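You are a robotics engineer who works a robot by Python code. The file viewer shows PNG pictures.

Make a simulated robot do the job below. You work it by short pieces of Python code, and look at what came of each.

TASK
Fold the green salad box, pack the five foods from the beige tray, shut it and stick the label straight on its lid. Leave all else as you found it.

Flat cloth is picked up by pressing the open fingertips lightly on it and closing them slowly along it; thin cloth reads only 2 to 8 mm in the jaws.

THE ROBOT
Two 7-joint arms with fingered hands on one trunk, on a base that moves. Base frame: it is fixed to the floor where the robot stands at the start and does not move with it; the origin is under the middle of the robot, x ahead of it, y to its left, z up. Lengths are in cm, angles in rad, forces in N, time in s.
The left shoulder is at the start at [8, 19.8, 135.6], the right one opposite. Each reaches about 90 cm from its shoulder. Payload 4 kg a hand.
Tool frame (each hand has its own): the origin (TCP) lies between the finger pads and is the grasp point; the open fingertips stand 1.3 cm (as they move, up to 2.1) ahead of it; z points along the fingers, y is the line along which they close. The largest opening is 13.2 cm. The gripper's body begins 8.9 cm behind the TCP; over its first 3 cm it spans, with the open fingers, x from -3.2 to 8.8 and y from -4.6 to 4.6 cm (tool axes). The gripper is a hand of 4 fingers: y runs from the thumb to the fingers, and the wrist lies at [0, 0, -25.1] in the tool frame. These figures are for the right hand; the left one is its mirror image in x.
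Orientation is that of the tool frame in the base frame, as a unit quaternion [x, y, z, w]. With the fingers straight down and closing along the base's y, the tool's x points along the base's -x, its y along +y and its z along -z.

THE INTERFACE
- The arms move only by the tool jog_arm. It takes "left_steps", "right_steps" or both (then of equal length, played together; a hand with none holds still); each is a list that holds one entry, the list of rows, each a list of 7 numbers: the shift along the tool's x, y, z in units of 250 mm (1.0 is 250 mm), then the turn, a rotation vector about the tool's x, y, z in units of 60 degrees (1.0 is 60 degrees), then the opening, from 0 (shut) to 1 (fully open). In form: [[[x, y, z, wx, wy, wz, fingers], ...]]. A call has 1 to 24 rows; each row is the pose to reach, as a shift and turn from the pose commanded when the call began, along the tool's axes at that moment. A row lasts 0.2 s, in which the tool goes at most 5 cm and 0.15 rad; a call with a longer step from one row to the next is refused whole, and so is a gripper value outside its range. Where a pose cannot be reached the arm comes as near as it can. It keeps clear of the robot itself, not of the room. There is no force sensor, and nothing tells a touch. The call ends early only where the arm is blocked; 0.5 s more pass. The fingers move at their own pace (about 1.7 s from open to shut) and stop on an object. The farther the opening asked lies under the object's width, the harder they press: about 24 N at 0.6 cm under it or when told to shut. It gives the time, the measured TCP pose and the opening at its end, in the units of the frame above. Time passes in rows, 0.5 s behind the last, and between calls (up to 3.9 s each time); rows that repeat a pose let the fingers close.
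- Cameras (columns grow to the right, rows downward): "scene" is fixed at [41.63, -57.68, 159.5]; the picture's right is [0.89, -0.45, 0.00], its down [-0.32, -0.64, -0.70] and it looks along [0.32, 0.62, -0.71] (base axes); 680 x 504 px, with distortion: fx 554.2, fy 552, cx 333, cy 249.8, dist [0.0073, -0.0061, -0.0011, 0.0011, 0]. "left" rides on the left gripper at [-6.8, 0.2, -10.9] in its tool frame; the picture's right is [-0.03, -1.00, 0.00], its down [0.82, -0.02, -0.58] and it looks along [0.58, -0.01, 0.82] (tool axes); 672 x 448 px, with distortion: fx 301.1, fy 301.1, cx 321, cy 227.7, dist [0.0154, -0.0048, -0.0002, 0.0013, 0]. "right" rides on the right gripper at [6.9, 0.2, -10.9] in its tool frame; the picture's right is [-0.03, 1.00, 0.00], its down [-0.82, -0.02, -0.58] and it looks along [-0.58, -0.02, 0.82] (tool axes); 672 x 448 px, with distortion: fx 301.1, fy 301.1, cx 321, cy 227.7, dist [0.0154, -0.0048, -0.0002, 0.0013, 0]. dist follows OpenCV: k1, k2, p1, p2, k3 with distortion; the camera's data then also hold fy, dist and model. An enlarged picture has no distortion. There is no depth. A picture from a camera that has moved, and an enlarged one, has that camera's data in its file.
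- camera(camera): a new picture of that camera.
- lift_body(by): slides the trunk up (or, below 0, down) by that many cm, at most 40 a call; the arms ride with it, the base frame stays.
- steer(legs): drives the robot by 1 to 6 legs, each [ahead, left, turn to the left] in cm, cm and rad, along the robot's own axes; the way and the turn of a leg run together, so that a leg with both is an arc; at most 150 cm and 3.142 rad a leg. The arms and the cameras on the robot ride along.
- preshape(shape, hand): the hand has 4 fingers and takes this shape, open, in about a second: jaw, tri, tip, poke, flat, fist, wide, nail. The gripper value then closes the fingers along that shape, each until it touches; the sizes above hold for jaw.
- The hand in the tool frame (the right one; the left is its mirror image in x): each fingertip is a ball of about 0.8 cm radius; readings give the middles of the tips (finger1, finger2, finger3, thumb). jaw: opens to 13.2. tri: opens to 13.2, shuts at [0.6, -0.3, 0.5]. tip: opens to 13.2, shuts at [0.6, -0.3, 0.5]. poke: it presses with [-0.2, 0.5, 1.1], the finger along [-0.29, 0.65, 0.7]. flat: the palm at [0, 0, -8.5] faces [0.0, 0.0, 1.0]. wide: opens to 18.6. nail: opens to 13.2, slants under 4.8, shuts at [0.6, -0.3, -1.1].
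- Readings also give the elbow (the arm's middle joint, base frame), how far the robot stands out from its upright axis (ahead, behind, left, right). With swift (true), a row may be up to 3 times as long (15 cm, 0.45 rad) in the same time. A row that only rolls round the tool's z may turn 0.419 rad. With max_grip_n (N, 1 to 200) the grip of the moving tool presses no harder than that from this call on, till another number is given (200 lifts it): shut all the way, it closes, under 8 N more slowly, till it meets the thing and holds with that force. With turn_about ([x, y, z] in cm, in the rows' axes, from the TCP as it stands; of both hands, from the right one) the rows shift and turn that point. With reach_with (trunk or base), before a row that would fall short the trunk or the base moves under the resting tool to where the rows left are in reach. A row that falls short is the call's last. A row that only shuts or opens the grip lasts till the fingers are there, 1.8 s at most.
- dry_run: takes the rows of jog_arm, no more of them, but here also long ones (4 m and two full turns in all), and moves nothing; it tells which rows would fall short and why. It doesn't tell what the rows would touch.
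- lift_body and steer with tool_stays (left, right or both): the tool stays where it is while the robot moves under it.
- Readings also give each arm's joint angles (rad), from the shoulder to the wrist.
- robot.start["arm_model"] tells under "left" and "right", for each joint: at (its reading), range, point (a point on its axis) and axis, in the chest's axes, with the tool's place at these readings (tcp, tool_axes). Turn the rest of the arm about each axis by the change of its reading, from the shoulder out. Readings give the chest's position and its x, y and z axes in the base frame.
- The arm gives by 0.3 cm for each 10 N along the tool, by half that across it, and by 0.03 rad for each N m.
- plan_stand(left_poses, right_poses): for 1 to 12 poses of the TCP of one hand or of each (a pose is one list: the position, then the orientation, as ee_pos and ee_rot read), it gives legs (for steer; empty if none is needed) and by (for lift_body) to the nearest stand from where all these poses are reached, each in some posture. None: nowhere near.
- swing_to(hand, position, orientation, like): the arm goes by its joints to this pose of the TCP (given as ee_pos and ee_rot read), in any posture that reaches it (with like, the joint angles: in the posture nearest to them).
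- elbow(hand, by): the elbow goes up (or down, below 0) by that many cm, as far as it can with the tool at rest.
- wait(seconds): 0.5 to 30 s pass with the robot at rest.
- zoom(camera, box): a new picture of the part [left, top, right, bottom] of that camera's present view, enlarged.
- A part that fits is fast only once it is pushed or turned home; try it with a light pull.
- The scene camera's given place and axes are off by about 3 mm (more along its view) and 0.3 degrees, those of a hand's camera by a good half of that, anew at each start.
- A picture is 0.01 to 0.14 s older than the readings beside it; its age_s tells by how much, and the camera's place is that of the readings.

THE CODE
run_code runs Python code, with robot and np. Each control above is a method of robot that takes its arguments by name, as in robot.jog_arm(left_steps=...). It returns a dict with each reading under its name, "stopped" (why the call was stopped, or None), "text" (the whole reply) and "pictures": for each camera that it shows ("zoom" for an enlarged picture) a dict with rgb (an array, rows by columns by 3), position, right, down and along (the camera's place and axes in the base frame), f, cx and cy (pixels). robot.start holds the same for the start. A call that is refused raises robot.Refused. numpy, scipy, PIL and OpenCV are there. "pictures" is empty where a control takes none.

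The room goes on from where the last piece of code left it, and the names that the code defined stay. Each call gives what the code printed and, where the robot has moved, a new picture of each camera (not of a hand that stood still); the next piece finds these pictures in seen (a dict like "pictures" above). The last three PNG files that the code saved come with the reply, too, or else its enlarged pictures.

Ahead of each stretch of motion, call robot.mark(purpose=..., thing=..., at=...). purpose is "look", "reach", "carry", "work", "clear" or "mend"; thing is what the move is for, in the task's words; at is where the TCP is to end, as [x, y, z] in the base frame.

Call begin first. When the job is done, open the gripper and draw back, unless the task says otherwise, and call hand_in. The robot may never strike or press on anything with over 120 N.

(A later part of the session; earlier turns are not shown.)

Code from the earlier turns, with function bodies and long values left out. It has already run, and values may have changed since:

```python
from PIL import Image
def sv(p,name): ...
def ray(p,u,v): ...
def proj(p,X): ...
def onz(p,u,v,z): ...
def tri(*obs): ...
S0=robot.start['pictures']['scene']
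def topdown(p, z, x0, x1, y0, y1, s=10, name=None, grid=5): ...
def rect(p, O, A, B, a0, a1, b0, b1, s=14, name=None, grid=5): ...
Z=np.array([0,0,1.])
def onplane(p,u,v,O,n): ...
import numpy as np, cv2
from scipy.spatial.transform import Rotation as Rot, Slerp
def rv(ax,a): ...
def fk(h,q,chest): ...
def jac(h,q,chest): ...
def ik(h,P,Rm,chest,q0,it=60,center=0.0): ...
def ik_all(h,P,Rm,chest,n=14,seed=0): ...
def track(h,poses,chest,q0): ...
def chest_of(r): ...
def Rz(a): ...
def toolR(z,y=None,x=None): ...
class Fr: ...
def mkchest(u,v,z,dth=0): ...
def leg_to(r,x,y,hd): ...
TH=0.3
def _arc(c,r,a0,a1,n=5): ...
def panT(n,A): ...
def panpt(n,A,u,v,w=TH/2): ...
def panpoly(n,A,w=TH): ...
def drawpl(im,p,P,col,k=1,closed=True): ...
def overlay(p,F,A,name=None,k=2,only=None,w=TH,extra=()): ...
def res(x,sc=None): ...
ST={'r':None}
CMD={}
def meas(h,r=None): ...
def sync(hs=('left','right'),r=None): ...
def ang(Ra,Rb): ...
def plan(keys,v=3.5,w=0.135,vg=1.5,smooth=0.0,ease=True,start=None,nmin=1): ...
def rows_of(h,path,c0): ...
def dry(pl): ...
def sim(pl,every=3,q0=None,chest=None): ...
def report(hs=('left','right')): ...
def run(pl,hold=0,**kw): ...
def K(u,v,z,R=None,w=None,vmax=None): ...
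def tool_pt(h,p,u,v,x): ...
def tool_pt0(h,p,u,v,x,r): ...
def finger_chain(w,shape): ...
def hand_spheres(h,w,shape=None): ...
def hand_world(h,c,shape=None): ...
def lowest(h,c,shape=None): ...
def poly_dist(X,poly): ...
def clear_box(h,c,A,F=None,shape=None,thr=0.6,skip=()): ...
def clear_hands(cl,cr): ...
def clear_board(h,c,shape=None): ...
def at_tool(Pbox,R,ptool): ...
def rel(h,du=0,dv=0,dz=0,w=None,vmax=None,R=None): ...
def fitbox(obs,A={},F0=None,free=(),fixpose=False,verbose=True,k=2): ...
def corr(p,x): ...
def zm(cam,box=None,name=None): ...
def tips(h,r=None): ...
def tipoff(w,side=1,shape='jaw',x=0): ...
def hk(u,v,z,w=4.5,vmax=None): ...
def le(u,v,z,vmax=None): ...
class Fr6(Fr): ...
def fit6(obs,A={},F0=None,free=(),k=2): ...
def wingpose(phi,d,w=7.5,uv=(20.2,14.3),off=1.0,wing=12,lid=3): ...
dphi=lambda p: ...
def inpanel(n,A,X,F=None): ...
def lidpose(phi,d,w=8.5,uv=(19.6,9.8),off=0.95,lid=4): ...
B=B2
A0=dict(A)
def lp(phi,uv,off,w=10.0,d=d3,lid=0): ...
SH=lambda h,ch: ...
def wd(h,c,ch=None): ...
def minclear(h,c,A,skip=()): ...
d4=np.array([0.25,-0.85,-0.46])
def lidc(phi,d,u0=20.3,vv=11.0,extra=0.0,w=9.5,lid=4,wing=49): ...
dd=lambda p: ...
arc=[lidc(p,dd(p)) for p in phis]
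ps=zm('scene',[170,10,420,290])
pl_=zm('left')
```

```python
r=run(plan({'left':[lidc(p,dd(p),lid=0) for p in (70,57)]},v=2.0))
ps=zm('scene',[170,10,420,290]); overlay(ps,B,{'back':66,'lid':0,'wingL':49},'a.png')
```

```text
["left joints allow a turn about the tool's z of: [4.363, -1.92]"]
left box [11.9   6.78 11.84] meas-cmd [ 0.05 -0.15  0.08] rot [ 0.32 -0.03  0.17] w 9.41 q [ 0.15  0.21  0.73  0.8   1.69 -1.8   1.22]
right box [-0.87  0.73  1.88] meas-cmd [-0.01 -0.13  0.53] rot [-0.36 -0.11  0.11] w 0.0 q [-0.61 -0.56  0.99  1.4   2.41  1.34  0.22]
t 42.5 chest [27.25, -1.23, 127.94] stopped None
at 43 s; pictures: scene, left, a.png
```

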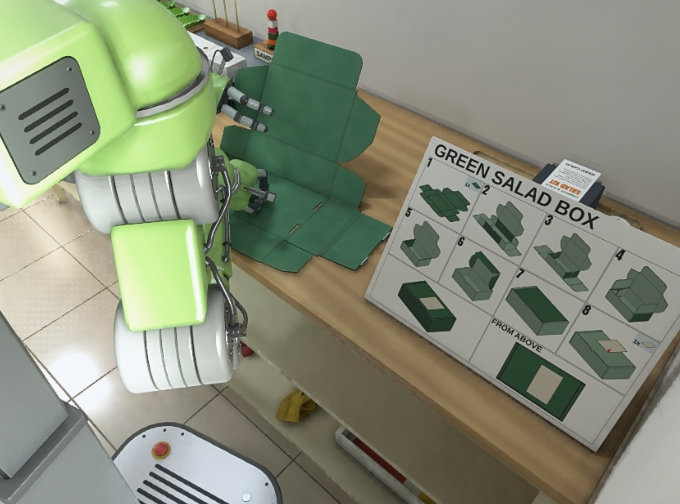

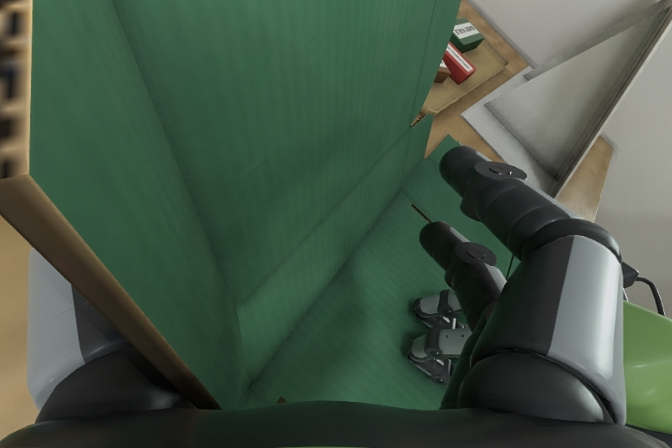

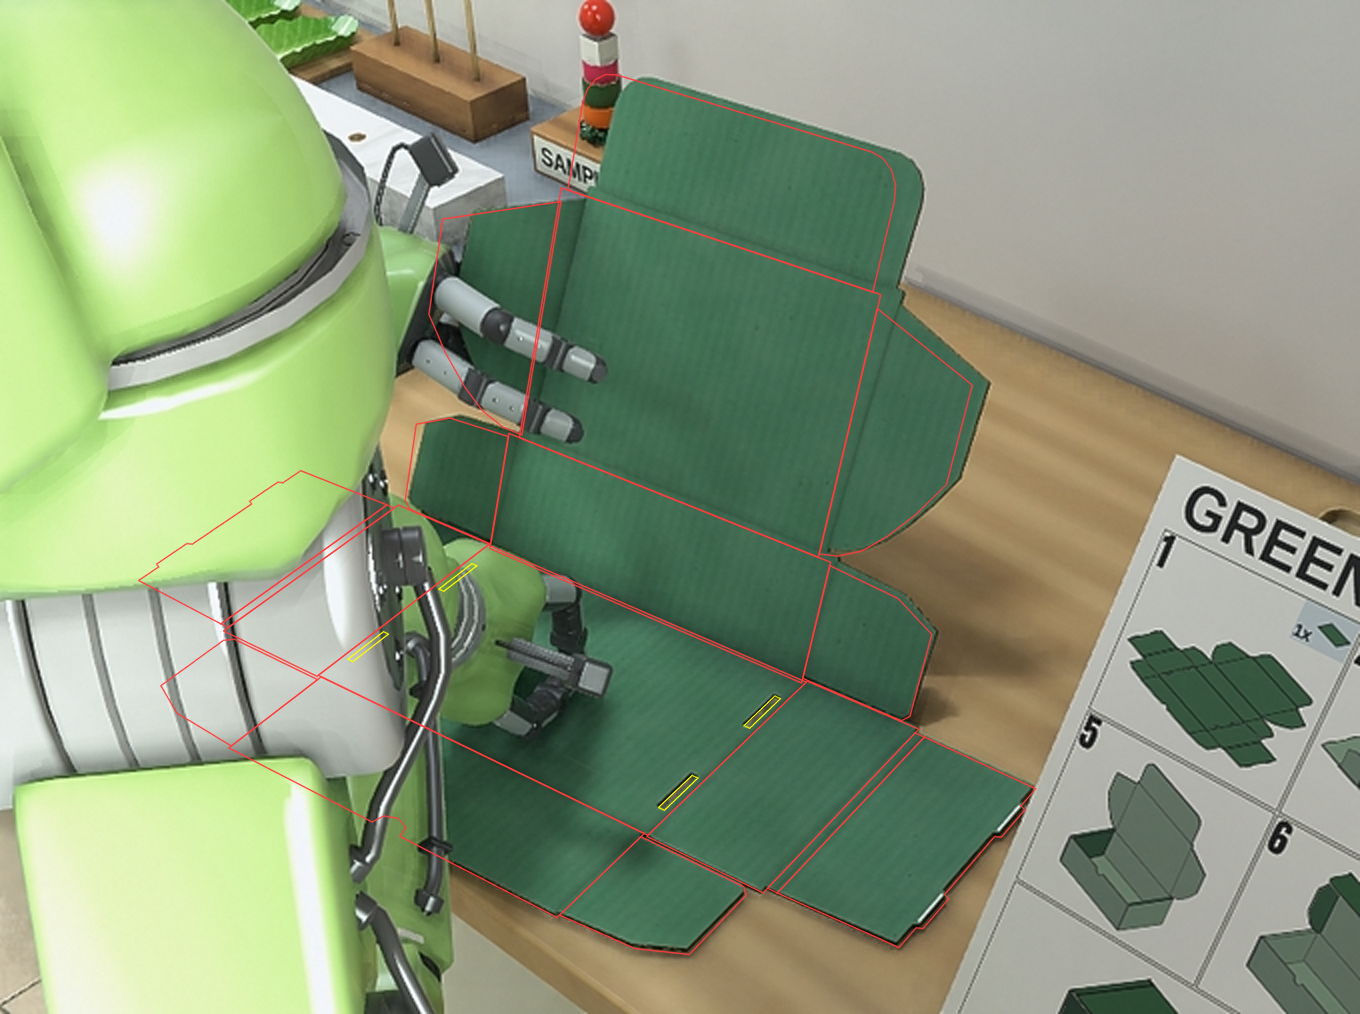

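```python
ob=[(ps,'earBR',(13.4,-19.05),(937,632)),(ps,'wingR',(27.1,-17.6),(988,384)),(ps,'wingR',(21.6,-17.6),(962,478)),(ps,'wingL',(27.1,17.6),(471,214)),(ps,'lid',(30.05,-11),(903,293)),(ps,'lid',(30.05,11),(590,189)),(ps,'back',(15.1,11),(527,434)),(ps,'back',(15.1,-11),(826,555))]
_,A=fitbox(ob,A={'back':60,'wingL':49},free=('back','lid','wingL'),fixpose=True)
print(clear_box('left',meas('left')+(9.4,),A,thr=2))
ptray2=zm('left',[400,0,560,130],'a.png'); overlay(zm('left'),B,A,'b.png')
```

```text
pose [68.85 29.84 83.95] 29.46 deg in old frame [0. 0. 0.] {'back': np.float64(58.9), 'lid': np.float64(0.5), 'wingL': np.float64(53.7)} res [0.02 0.12 0.3  0.11 0.16 0.19 0.18 0.03]
{'lid': (0.4, 'mid+'), 'wingL': (-0.48, 'prox+')}
at 43 s; pictures: a.png, b.png
```

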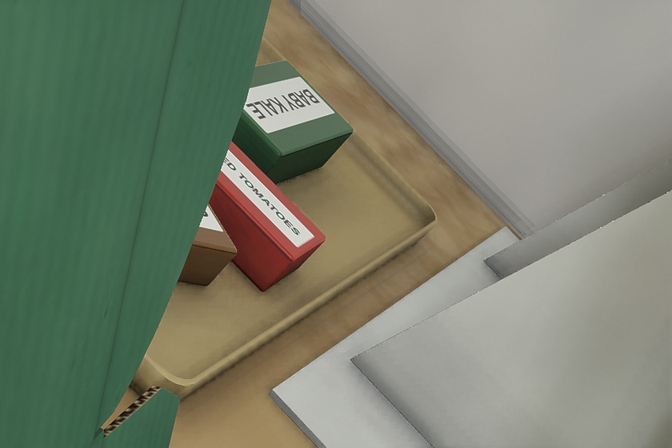

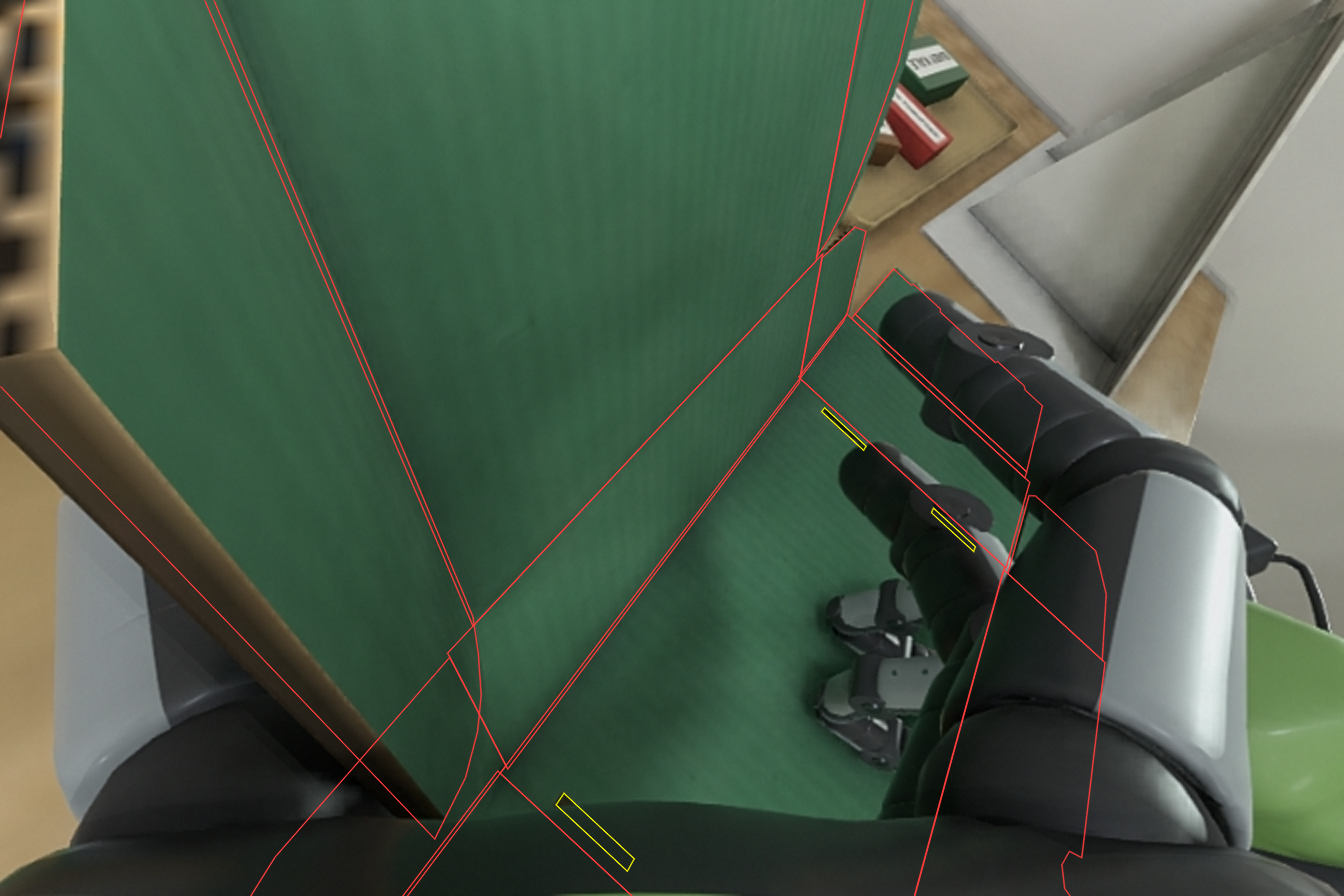

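```python
def lid_over(phi,R,w=12.5,uv=(19.2,8.2),lid=4):
    AA={'back':phi,'lid':lid,'wingL':0}; n=panT('lid',AA)[0]@Z
    P=at_tool(panpt('lid',AA,uv[0],uv[1],-3),R,tipoff(w))
    for _ in range(4):
        X,rr,L=hand_world('left',(P,R,w)); m=np.array([l.endswith('+') for l in L]); d=poly_dist(B.inv(X[m]),panpoly('lid',AA,TH/2))-rr[m]-TH/2; P=P+B.R@n*d.min()
    return (P,R,w)
c122=lidc(122,d4,w=11.5)
Rfin=B.r([0.18,-0.12,-0.97],y=[0.25,-1,0]); sl=Slerp([0,1],Rot.from_matrix([c122[1],Rfin])); print(np.degrees(ang(c122[1],Rfin)))
over=[(p,lid_over(p,sl(s).as_matrix(),lid=l)) for p,s,l in ((127,0.25,4),(135,0.55,4),(145,0.85,4),(157,1,3),(168,1,2),(176,1,0))]
for p,c in over:
    AA={'back':p,'lid':3,'wingL':50 if p<160 else 10}; print(p,B.inv(c[0]),clear_box('left',c,AA,thr=0.8),round(lowest('left',c)[0],1),inpanel('lid',AA,c[0]+np.array([tipoff(12.5,x=s) for s in (-1.8,1.8)])@c[1].T).ravel())
up=[lidc(p,dd(p),w=w) for p,w in ((75,9.5),(90,10),(105,11))]+[c122]
Rpark=B.r([0.45,0.1,-0.88],x=[0,-1,0])
kl=up+[None,None,None]+[c for p,c in over]
kr=[None]*4+[rel('right',-1,0,1.0),K(-11,-5,6),K(-19,-22,11,Rpark,6)]+[None]*6
pl=plan({'left':kl,'right':kr},v=3); sim(pl,4)
A122={'back':122,'lid':4,'wingL':50}
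for cl,cr in zip(pl['left'],pl['right']): print(clear_hands(cl,cr)[0],clear_box('right',cr,A122,thr=0.5,skip=('base','front')),clear_board('right',cr)[0],'|',end=' ')
```

```text
77.71105712186143
127 [-3.8  11.07  6.26] {'lid': (-0.1, 'tip+'), 'earFL': (-0.1, 'tip-'), 'sideL': (-0.14, 'tip-'), 'wingL': (0.37, 'mid+')} 0.2 [20.65  7.17 -0.7  17.79  9.23 -1.41]
135 [-3.59 13.2   6.28] {'lid': (-0.1, 'tip+')} 1.2 [20.59  7.26 -0.7  17.87  9.14 -2.13]
145 [-3.41 14.65  6.56] {'lid': (-0.1, 'tip+')} 3.1 [20.62  7.56 -0.7  17.85  8.84 -2.61]
157 [-4.06 15.05  5.51] {'lid': (-0.0, 'tip+')} 2.8 [20.73  7.77 -0.8  17.67  8.63 -2.48]
168 [-5.03 15.05  3.27] {'lid': (0.1, 'tip+'), 'inL': (0.56, 'tip-')} 0.6 [20.84  7.77 -0.9  17.51  8.63 -1.97]
176 [-5.39 15.05  1.65] {'lid': (0.3, 'tip+'), 'topL': (0.68, 'tip-'), 'inL': (-0.79, 'tip-')} -1.0 [20.85  7.77 -1.1  17.4   8.63 -1.7 ]
left 33 rows; max err 0.00 cm 0.000 rad
   0 [ 0.17  0.2   0.72  0.81  1.71 -1.83  1.16] 0.00 elbow [-28.  19.  20.]
   4 [ 0.22  0.06  0.78  0.97  1.83 -2.07  0.82] 0.00 elbow [-31.  19.  19.]
   8 [ 0.31 -0.14  0.78  1.15  1.93 -2.25  0.35] 0.00 elbow [-36.  18.  16.]
   12 [ 0.32 -0.18  0.79  1.15  1.94 -2.26  0.25] 0.00 elbow [-37.  18.  16.]
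   16 [ 0.32 -0.19  0.82  1.13  1.93 -2.26  0.24] 0.00 elbow [-37.  18.  16.]
   20 [ 0.32 -0.19  0.86  1.11  1.92 -2.27  0.22] 0.00 elbow [-37.  18.  16.]
   24 [ 0.23 -0.17  0.97  1.12  1.74 -2.5   0.09] 0.00 elbow [-35.  18.  18.]
   28 [ 0.09 -0.2   1.03  1.23  1.42 -2.59 -0.16] 0.00 elbow [-35.  16.  19.]
   32 [-0.   -0.28  0.84  1.47  1.04 -2.38 -0.5 ] 0.00 elbow [-39.  15.  16.]
right 33 rows; max err 0.00 cm 0.000 rad
   0 [-0.62 -0.54  0.97  1.38  2.42  1.33  0.23] 0.00 elbow [-40. -24.  16.]
   4 [-0.62 -0.53  0.94  1.41  2.42  1.34  0.23] 0.00 elbow [-40. -24.  16.]
   8 [-0.62 -0.51  0.91  1.43  2.42  1.35  0.22] 0.00 elbow [-40. -24.  15.]
   12 [-0.7  -0.82  0.95  1.78  2.32  1.49  0.22] 0.00 elbow [-46. -30.  16.]
   16 [-0.52 -1.05  0.88  2.18  2.39  1.71 -0.02] 0.00 elbow [-52. -34.  18.]
   20 [ 0.05 -1.09  0.8   2.46  2.5   2.08 -0.63] 0.00 elbow [-58. -27.  19.]
   24 [ 0.05 -1.02  0.72  2.5   2.47  2.15 -0.67] 0.00 elbow [-57. -27.  18.]
   28 [ 0.05 -0.98  0.68  2.52  2.45  2.17 -0.68] 0.00 elbow [-57. -26.  18.]
   32 [ 0.05 -0.97  0.67  2.53  2.44  2.19 -0.69] 0.00 elbow [-57. -26.  17.]
6.7 {} 22.7 | 5.2 {} 22.7 | 4.1 {} 22.7 | 3.3 {} 22.7 | 3.0 {} 22.7 | 3.2 {} 22.7 | 3.4 {} 22.7 | 4.6 {} 22.7 | 5.4 {} 22.7 | 5.5 {} 22.7 | 6.7 {} 21.8 | 7.7 {} 20.9 | 8.9 {} 20.4 | 10.4 {} 20.2 | 13.1 {} 19.1 | 15.8 {} 18.2 | 18.6 {} 17.6 | 21.4 {} 16.6 | 24.2 {} 14.8 | 27.0 {} 13.3 | 29.4 {} 12.4 | 30.6 {} 12.4 | 30.1 {} 12.4 | 29.8 {} 12.4 | 29.6 {} 12.4 | 29.5 {} 12.4 | 29.3 {} 12.4 | 29.2 {} 12.4 | 29.2 {} 12.4 | 29.2 {} 12.4 | 29.0 {} 12.4 | 29.1 {} 12.4 | 29.2 {} 12.4 |
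at 43 s; pictures: none, as the robot has not moved
```

```python
c115=lidc(114,d4,w=10)
Rfin=B.r([0.12,0.08,-0.99],y=[0.22,-1,0]); sl=Slerp([0,1],Rot.from_matrix([c115[1],Rfin]))
over=[(p,lid_over(p,sl(s).as_matrix(),w=w,lid=l)) for p,s,l,w in ((122,0.2,4,10),(128,0.42,4,10.5),(136,0.65,4,11),(146,0.87,4,11),(157,1,3,11),(168,1,2,11),(176,1,0,11))]
for p,c in over:
    AA={'back':p,'lid':3 if p<170 else 0,'wingL':50 if p<160 else 10}; print(p,B.inv(c[0]),clear_box('left',c,AA,thr=0.8),round(lowest('left',c)[0],1))
up=[lidc(p,dd(p),w=w) for p,w in ((75,9.5),(90,9.7),(103,10))]+[c115]
Rpark=B.r([0.3,0.1,-0.95],x=[0,-1,0])
kl=up+[over[0][1],None,None]+[c for p,c in over[1:]]
kr=[None]*4+[rel('right',-0.5,0,0.3),K(-10,-5,5.5),K(-14,-22.5,11,Rpark,6)]+[None]*6
pl=plan({'left':kl,'right':kr},v=3.3); sim(pl,6)
for cl,cr in zip(pl['left'],pl['right']): print(clear_hands(cl,cr)[0],clear_box('right',cr,A122,thr=0.5,skip=('base','front')),clear_board('right',cr)[0],'|',end=' ')
print([clear_box('right',pl['right'][-1],{'back':p}) for p in (130,140,150,160)])
```

```text
122 [-2.63 10.17  7.89] {'lid': (-0.1, 'tip+'), 'wingL': (0.0, 'prox-')} 2.8
128 [-2.87 11.87  7.79] {'lid': (-0.1, 'tip+')} 3.3
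136 [-3.08 13.38  7.9 ] {'lid': (-0.09, 'tip+')} 4.5
146 [-3.3  14.14  7.91] {'lid': (-0.1, 'tip+')} 6.0
157 [-3.91 14.29  6.95] {'lid': (-0.0, 'tip+')} 5.1
168 [-4.87 14.29  4.7 ] {'lid': (0.1, 'tip+')} 2.8
176 [-5.24 14.29  3.09] {'lid': (-0.0, 'tip+')} 1.2
left 31 rows; max err 0.00 cm 0.000 rad
   0 [ 0.17  0.2   0.72  0.81  1.71 -1.83  1.16] 0.00 elbow [-28.  19.  20.]
   6 [ 0.26 -0.05  0.8   1.06  1.91 -2.21  0.6 ] 0.00 elbow [-34.  19.  18.]
   12 [ 0.24 -0.12  0.91  1.09  1.86 -2.45  0.37] 0.00 elbow [-34.  18.  18.]
   18 [ 0.24 -0.15  1.    1.01  1.83 -2.42  0.33] 0.00 elbow [-34.  18.  19.]
   24 [ 0.07 -0.16  1.18  0.98  1.52 -2.68  0.11] 0.00 elbow [-33.  16.  22.]
   30 [-0.16 -0.28  0.98  1.34  0.88 -2.48 -0.37] 0.00 elbow [-37.  14.  17.]
right 31 rows; max err 0.00 cm 0.000 rad
   0 [-0.62 -0.54  0.97  1.38  2.42  1.33  0.23] 0.00 elbow [-40. -24.  16.]
   6 [-0.62 -0.52  0.93  1.42  2.42  1.34  0.22] 0.00 elbow [-40. -24.  15.]
   12 [-0.67 -0.76  0.95  1.71  2.36  1.45  0.21] 0.00 elbow [-45. -29.  16.]
   18 [-0.03 -1.03  1.18  2.01  2.4   2.23 -0.66] 0.00 elbow [-50. -27.  19.]
   24 [ 0.1  -0.97  1.2   2.    2.27  2.49 -0.93] 0.00 elbow [-48. -25.  19.]
   30 [ 0.1  -0.93  1.16  2.03  2.23  2.53 -0.96] 0.00 elbow [-47. -25.  18.]
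6.6 {} 22.7 | 5.2 {} 22.7 | 4.0 {} 22.7 | 3.2 {} 22.7 | 3.1 {} 22.7 | 3.2 {} 22.7 | 3.6 {} 22.7 | 4.9 {} 22.7 | 5.9 {} 22.7 | 5.5 {} 22.7 | 5.1 {} 22.4 | 7.4 {} 21.1 | 9.9 {} 20.2 | 11.4 {} 19.7 | 14.3 {} 18.1 | 17.5 {} 16.4 | 20.2 {} 14.9 | 23.0 {} 13.9 | 25.9 {} 11.5 | 28.4 {} 9.2 | 28.3 {} 9.2 | 28.1 {} 9.2 | 28.0 {} 9.2 | 27.9 {} 9.2 | 27.8 {} 9.2 | 27.8 {} 9.2 | 27.7 {} 9.2 | 27.5 {} 9.2 | 26.8 {} 9.2 | 26.6 {} 9.2 | 26.7 {} 9.2 | [{}, {}, {}, {}]
at 43 s; pictures: none, as the robot has not moved
```

```python
robot.mark(purpose='work',thing='fold the box: crease the back wall right over',at=over[-1][1][0].tolist())
r=run(pl)
ps=zm('scene',[170,100,420,320]); overlay(ps,B,{'back':176,'lid':0,'wingL':10},'a.png'); overlay(zm('right'),B,{'back':176,'lid':0,'wingL':10},'b.png')
```

```text
["left joints allow a turn about the tool's z of: [2.793, -3.491]", "right joints allow a turn about the tool's z of: [4.189, -0.349]"]
left box [-5.17 14.15  5.12] meas-cmd [ 0.07 -0.15  2.03] rot [-3.51 -3.72  0.08] w 11.0 q [-0.13 -0.33  1.06  1.36  0.93 -2.46 -0.39]
right box [-14.3  -22.68  10.92] meas-cmd [-0.3  -0.18 -0.08] rot [ 0.16 -0.26 -0.01] w 6.0 q [ 0.12 -0.88  1.1   2.06  2.18  2.6  -1.02]
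t 51.7 chest [26.82, -1.44, 127.62] stopped None
at 53 s; pictures: scene, right, left, a.png, b.png
```

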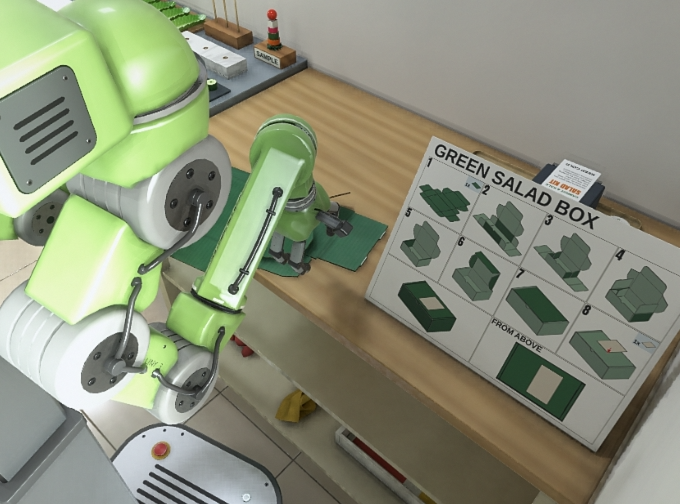

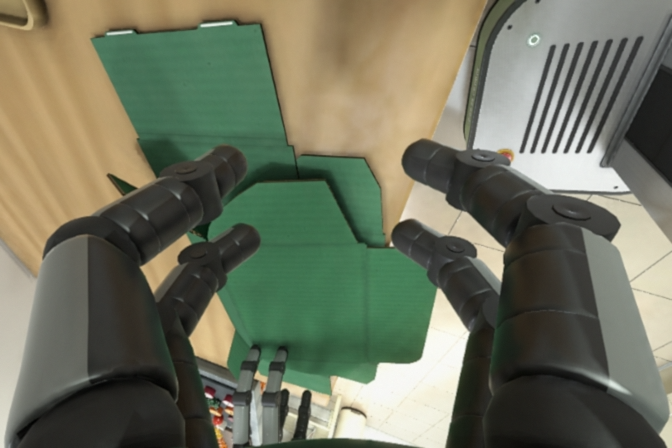

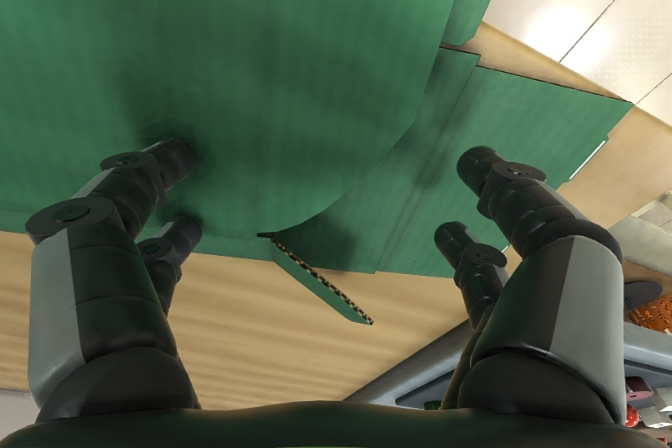

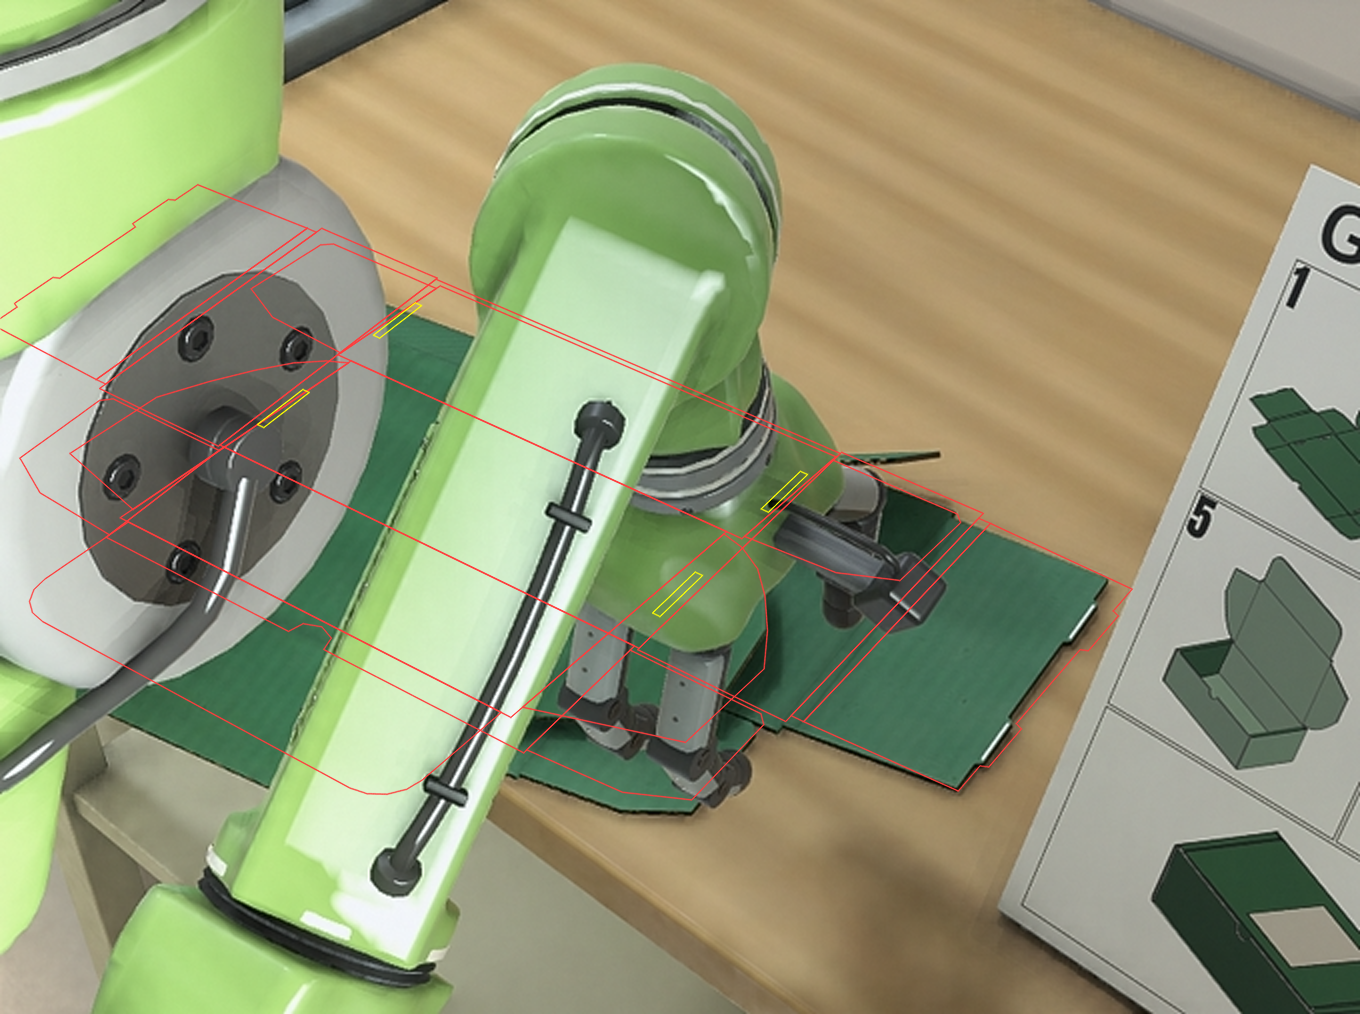

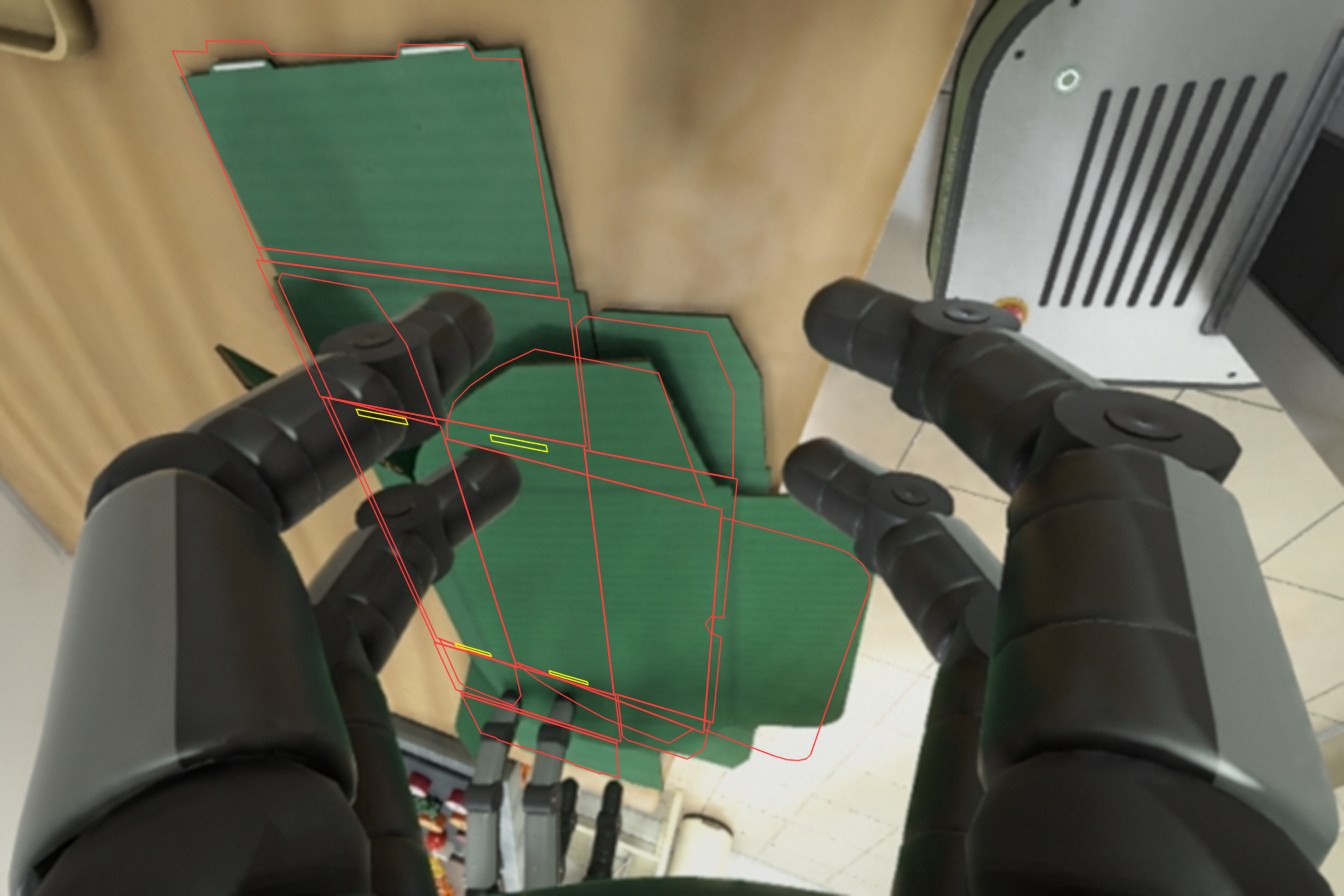

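```python
pl_=zm('left',[130,20,660,373],'a.png'); pr=zm('right',[80,10,480,420],'b.png'); zm('scene',[300,170,370,230],'c.png')
print(ST['r']['left_fingertips'],B.inv(tips('left')))
```

```text
[[-1.85, 6.05, 0.59], [1.77, 6.52, 0.51], [1.81, -6.19, 0.63], [-1.81, -6.37, 0.45]] [[-5.48  7.85  4.34]
 [-1.92  8.2   5.09]
 [-4.7  20.59  4.7 ]
 [-8.24 19.96  4.2 ]]
at 56 s; pictures: a.png, b.png, c.png
```

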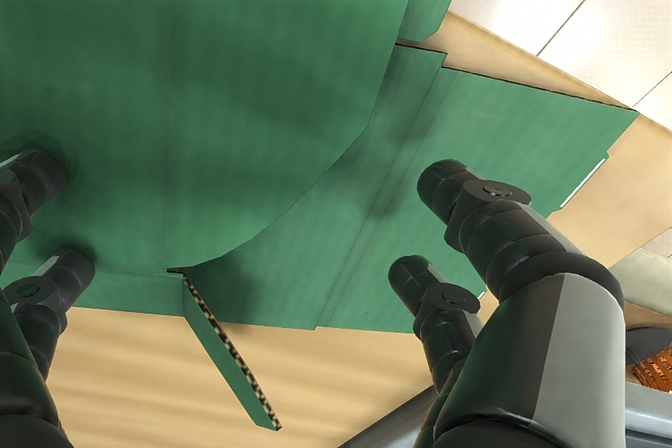

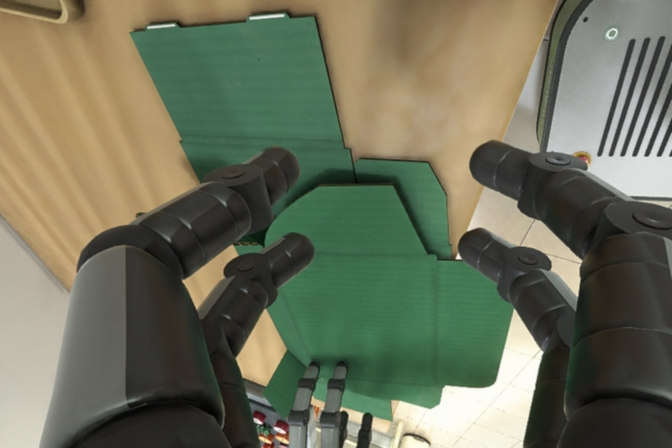

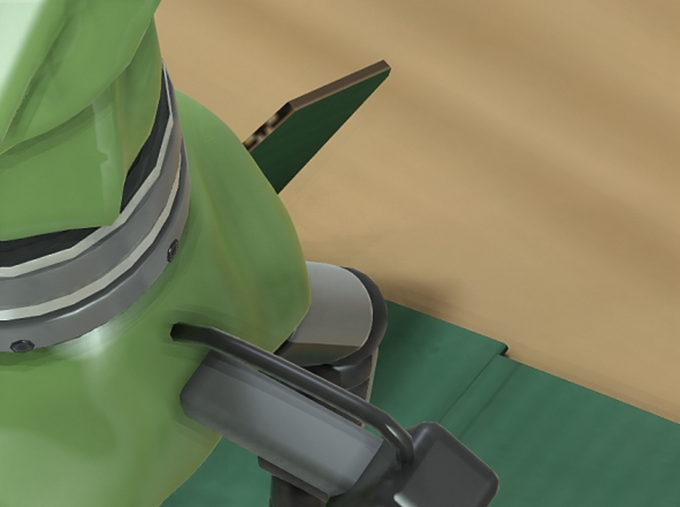

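```python
ob=[(pl_,'back',(15.1,11.0,0),(168,270)),(pl_,'sideL',(7.75,19.7),(315,329)),(pl_,'sideL',(-7.75,19.7),(447,53)),(pl_,'inL',(-7.1,27.67),(638,110)),(pl_,'earBL',(13.4,19.05,0.15),(278,429)),(pl_,'wingL',(21.6,17.6,0),(370,125)),
(pr,'inR',(7.1,-27.67),(133,34)),(pr,'inR',(-7.1,-27.67),(315,18)),(pr,'earFR',(-13.4,-19.05),(429,162)),(pr,'wingR',(27.1,-17.6,0),(393,186)),(pr,'wingR',(21.6,-17.6,0),(321,185)),(pr,'lid',(30.05,-11,0),(437,255))]
B2,A=fitbox(ob,A={'back':150,'lid':20,'earBL':-60,'wingL':10},free=('back','lid','earBL','wingL','wingR'),k=1)
overlay(pl_,B2,A,'a.png',w=0)
```

```text
pose [66.71 29.02 83.95] 33.80 deg in old frame [-2.26  0.33  0.  ] {'back': np.float64(157.2), 'lid': np.float64(33.0), 'earBL': np.float64(-52.2), 'wingL': np.float64(0.6), 'wingR': np.float64(2.7)} res [0.37 0.22 0.21 0.1  0.31 0.08 0.29 0.3  0.25 0.11 0.1  0.23]
at 56 s; pictures: a.png
```

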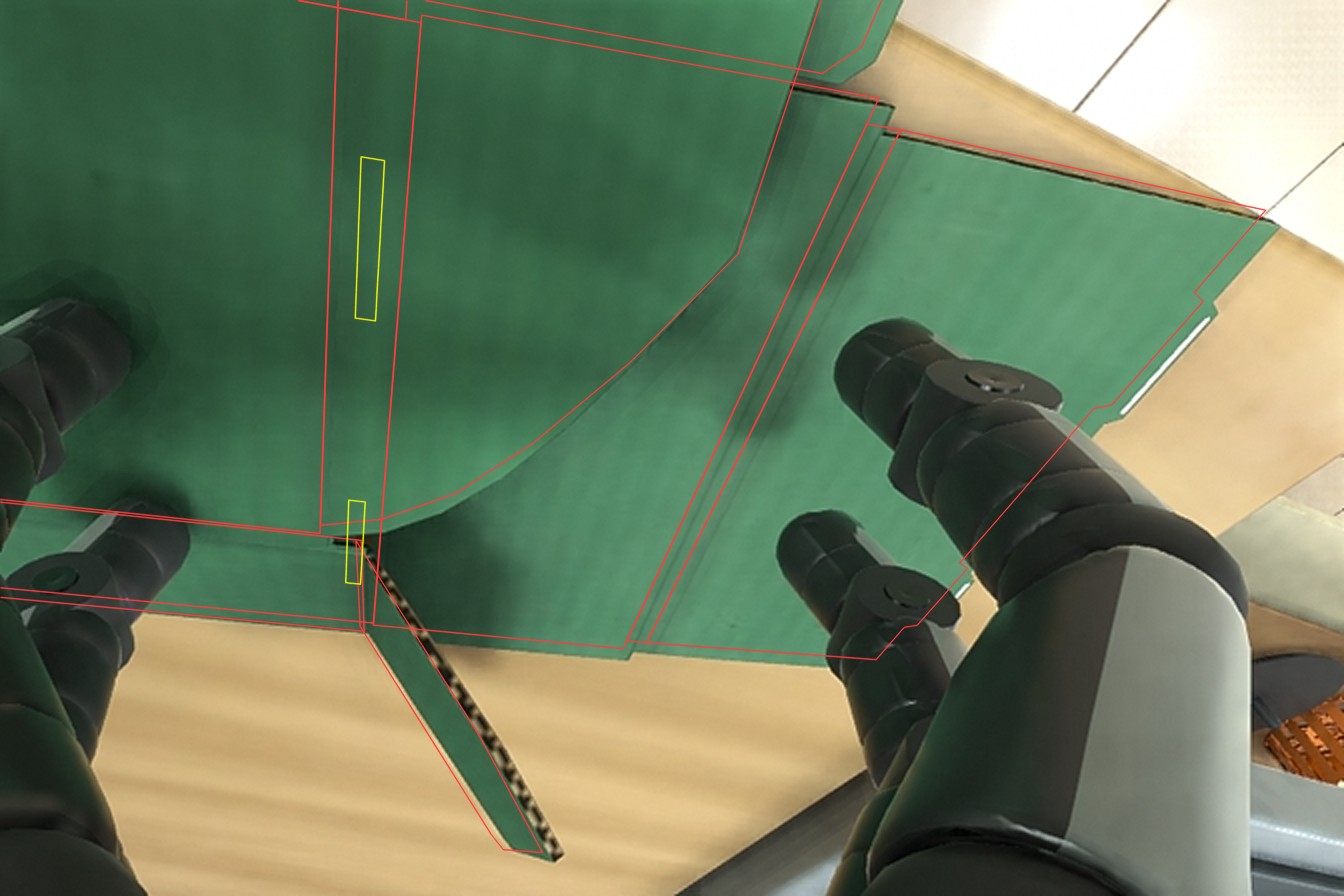

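```python
B=B2
c115=lidc(101,d4,w=10,lid=13,wing=15)
Rf=CMD['left'][1]; sl=Slerp([0,1],Rot.from_matrix([c115[1],Rf]))
bk=[lid_over(p,sl(s).as_matrix(),w=w,lid=l) for p,s,l,w in ((150,1,22,11),(140,1,17,11),(130,0.87,16,11),(121,0.65,15,11),(114,0.42,14,10.5),(108,0.2,14,10))]+[c115,lidc(88,d4,w=10,lid=12,wing=15),lidc(76,d4,w=10,lid=11,wing=15)]
print([B.inv(c[0]) for c in bk[:2]],B.inv(meas('left')[0]))
robot.mark(purpose='work',thing='fold the box: let the back wall come up',at=bk[-1][0].tolist())
r=run(plan({'left':bk},v=2.5))
ps=zm('scene',[170,10,420,290]); overlay(ps,B,{'back':76,'lid':11,'wingL':15},'a.png')
```

```text
[array([-3.65, 14.39,  6.69]), array([-2.09, 14.39,  9.08])] [-1.85 13.99  5.12]
["left joints allow a turn about the tool's z of: [4.014, -2.443]"]
left box [ 5.59  8.19 11.19] meas-cmd [-0.14 -0.08 -0.15] rot [0.07 0.31 0.24] w 9.92 q [ 0.24 -0.23  1.41  0.47  1.73 -1.96  0.62]
right box [-13.38 -21.96  10.82] meas-cmd [ 0.05 -0.08 -0.18] rot [ 0.07 -0.07 -0.17] w 6.0 q [ 0.12 -0.84  1.05  2.09  2.17  2.62 -1.03]
t 60.3 chest [27.21, -1.04, 127.88] stopped None
at 60 s; pictures: scene, left, a.png
```

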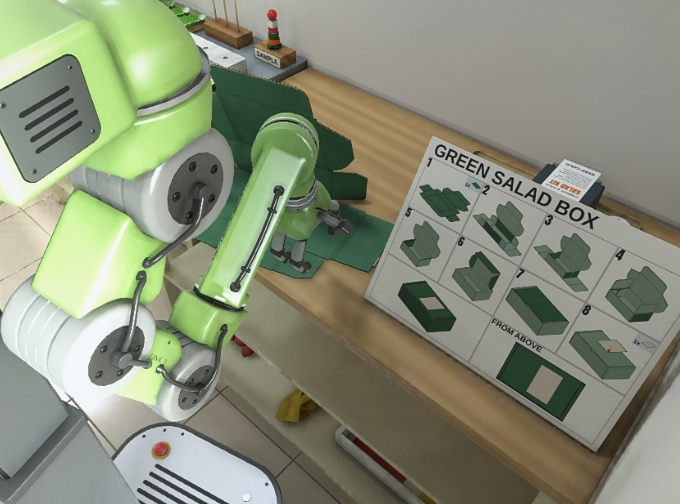

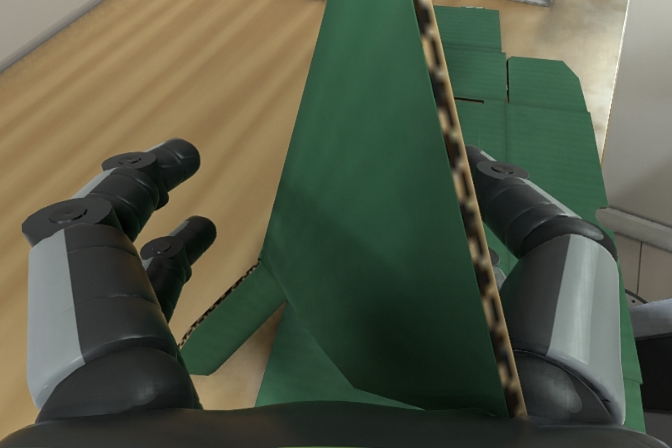

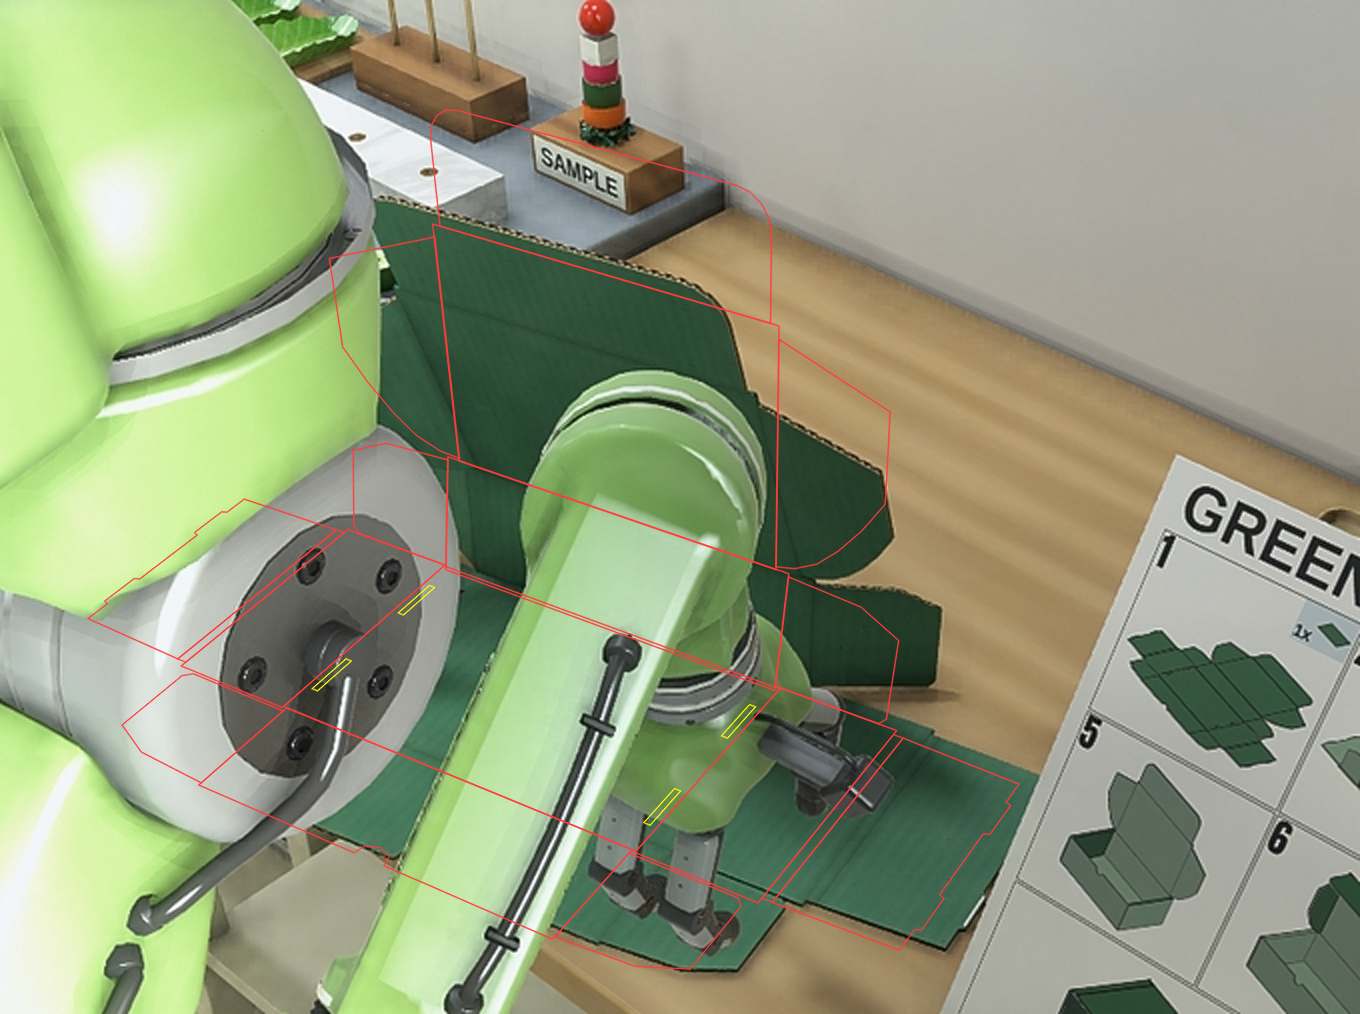

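```python
pr=zm('right'); pl_=zm('left'); overlay(pr,B,{'back':88,'lid':18,'wingL':30,'earBR':-30,'earBL':-30},'a.png'); overlay(pl_,B,{'back':88,'lid':18,'wingL':30,'earBR':-30,'earBL':-30},'b.png')
```

```text
at 60 s; pictures: a.png, b.png
```

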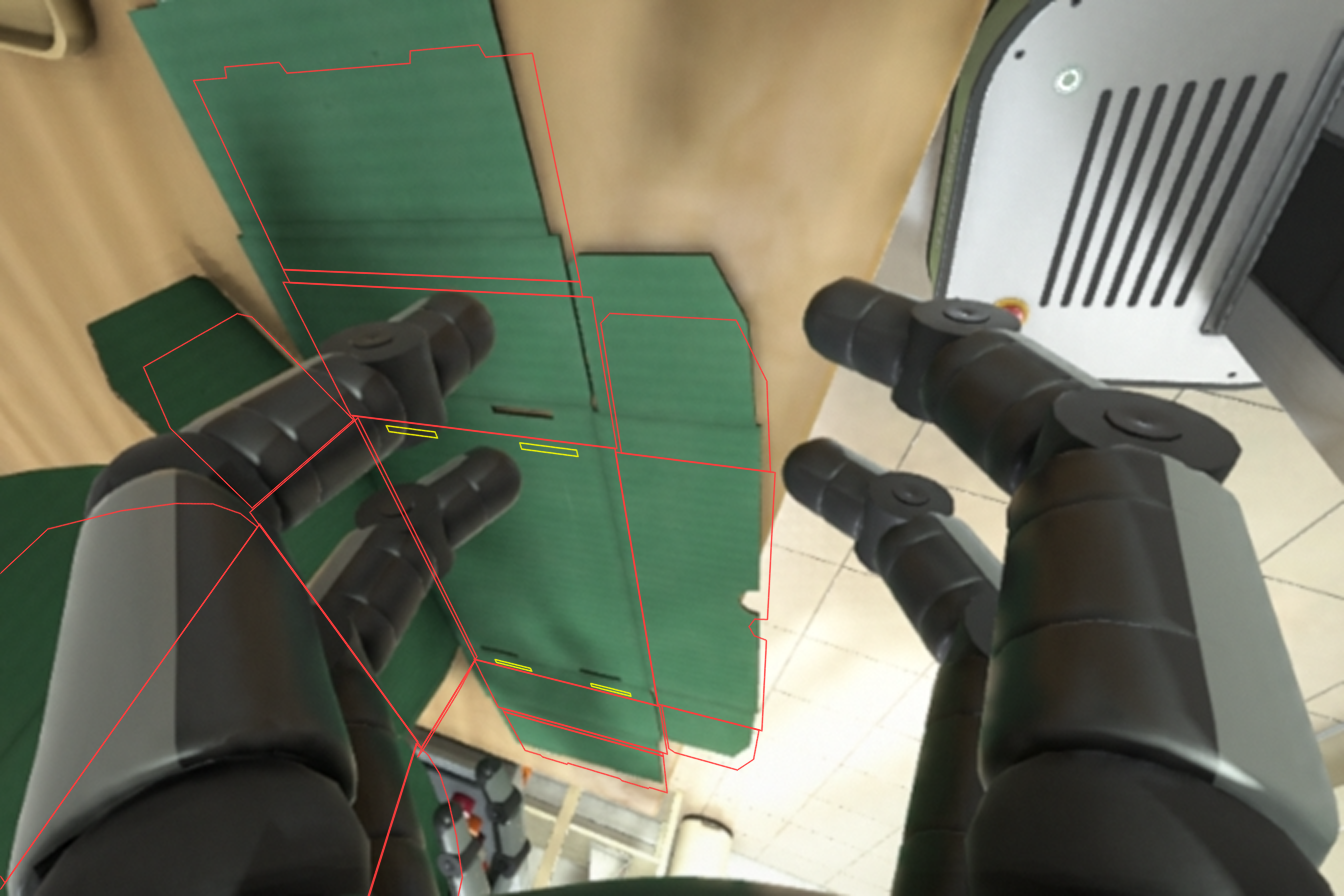

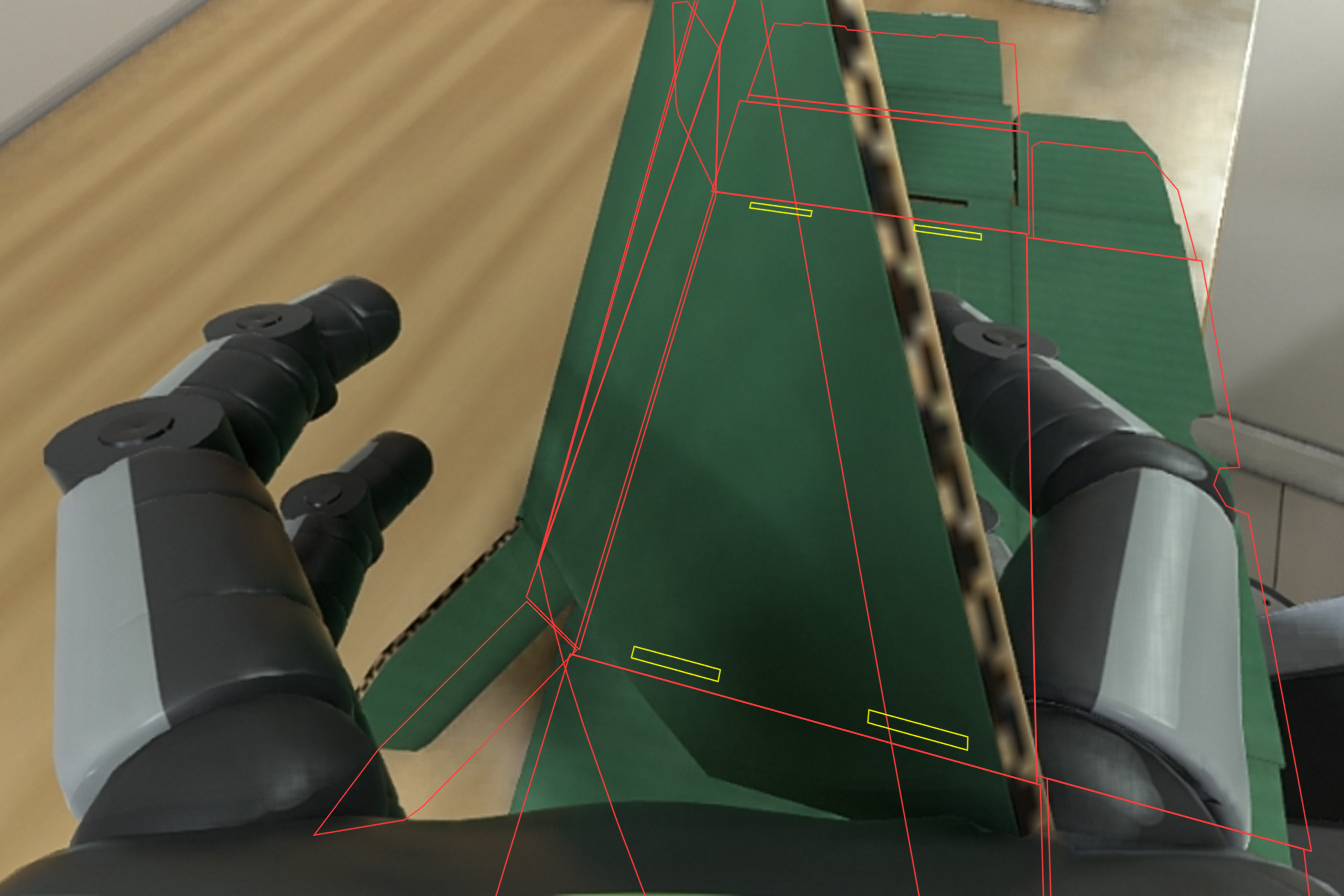

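```python
ob=[(pr,'inR',(7.1,-27.67),(132,13)),(pr,'sideR',(-7.75,-19.7),(559,237)),(pr,'earFR',(-13.4,-19.05),(711,255)),(pr,'base',(-4.05,-11.45),(522,412)),(pr,'base',(-4.05,11.45),(600,674)),(pr,'base',(4.05,11.45),(499,652)),(pr,'earBR',(13.4,-19.05),(89,328)),(pr,'front',(-15.1,-11.83),(760,425)),
(ps,'inR',(-7.1,-27.67),(946,945)),(ps,'earFR',(-13.4,-19.05),(738,968)),(ps,'earBR',(13.4,-19.05),(939,609)),(ps,'wingR',(27.1,-17.6),(878,474)),(ps,'wingR',(21.6,-17.6),(892,538)),(ps,'lid',(30.05,-11),(755,398)),
(pl_,'back',(15.1,11.83,0),(520,517)),(pl_,'earFR',(-13.4,-19.05),(1128,123)),(pl_,'inR',(-7.1,-27.67),(998,20)),(pl_,'wingL',(21.6,17.6,0),(709,776)),(pl_,'wingL',(27.1,17.6,0),(1020,832)),(pl_,'earBL',(8.2,18.8,0),(416,750))]
B2,A=fitbox(ob,A={'back':88,'lid':18,'wingL':45,'earBR':-30,'earBL':-30},free=('back','lid','wingL','earBR','earBL'))
overlay(pl_,B2,A,'a.png',w=0); overlay(ps,B2,A,'b.png'); print(clear_box('left',meas('left')+(9.9,),A,F=B2,thr=1.5))
s1=zm('scene'); d=np.abs(s1['rgb'].astype(float)-S0['rgb'].astype(float)).mean(2); Image.fromarray(np.clip(d*4,0,255).astype('uint8')).save('c.png')
```

```text
pose [68.47 27.67 83.95] 34.53 deg in old frame [ 0.71 -2.09  0.  ] {'back': np.float64(88.7), 'lid': np.float64(18.0), 'wingL': np.float64(36.3), 'earBR': np.float64(-33.6), 'earBL': np.float64(-27.2)} res [0.44 0.14 0.18 0.05 0.19 0.3  0.36 0.23 0.35 0.24 0.16 0.16 0.36 0.01 0.12 0.45 0.22 0.2  0.09 0.46]
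{'wingL': (-0.49, 'prox-')}
at 60 s; pictures: a.png, b.png, c.png
```

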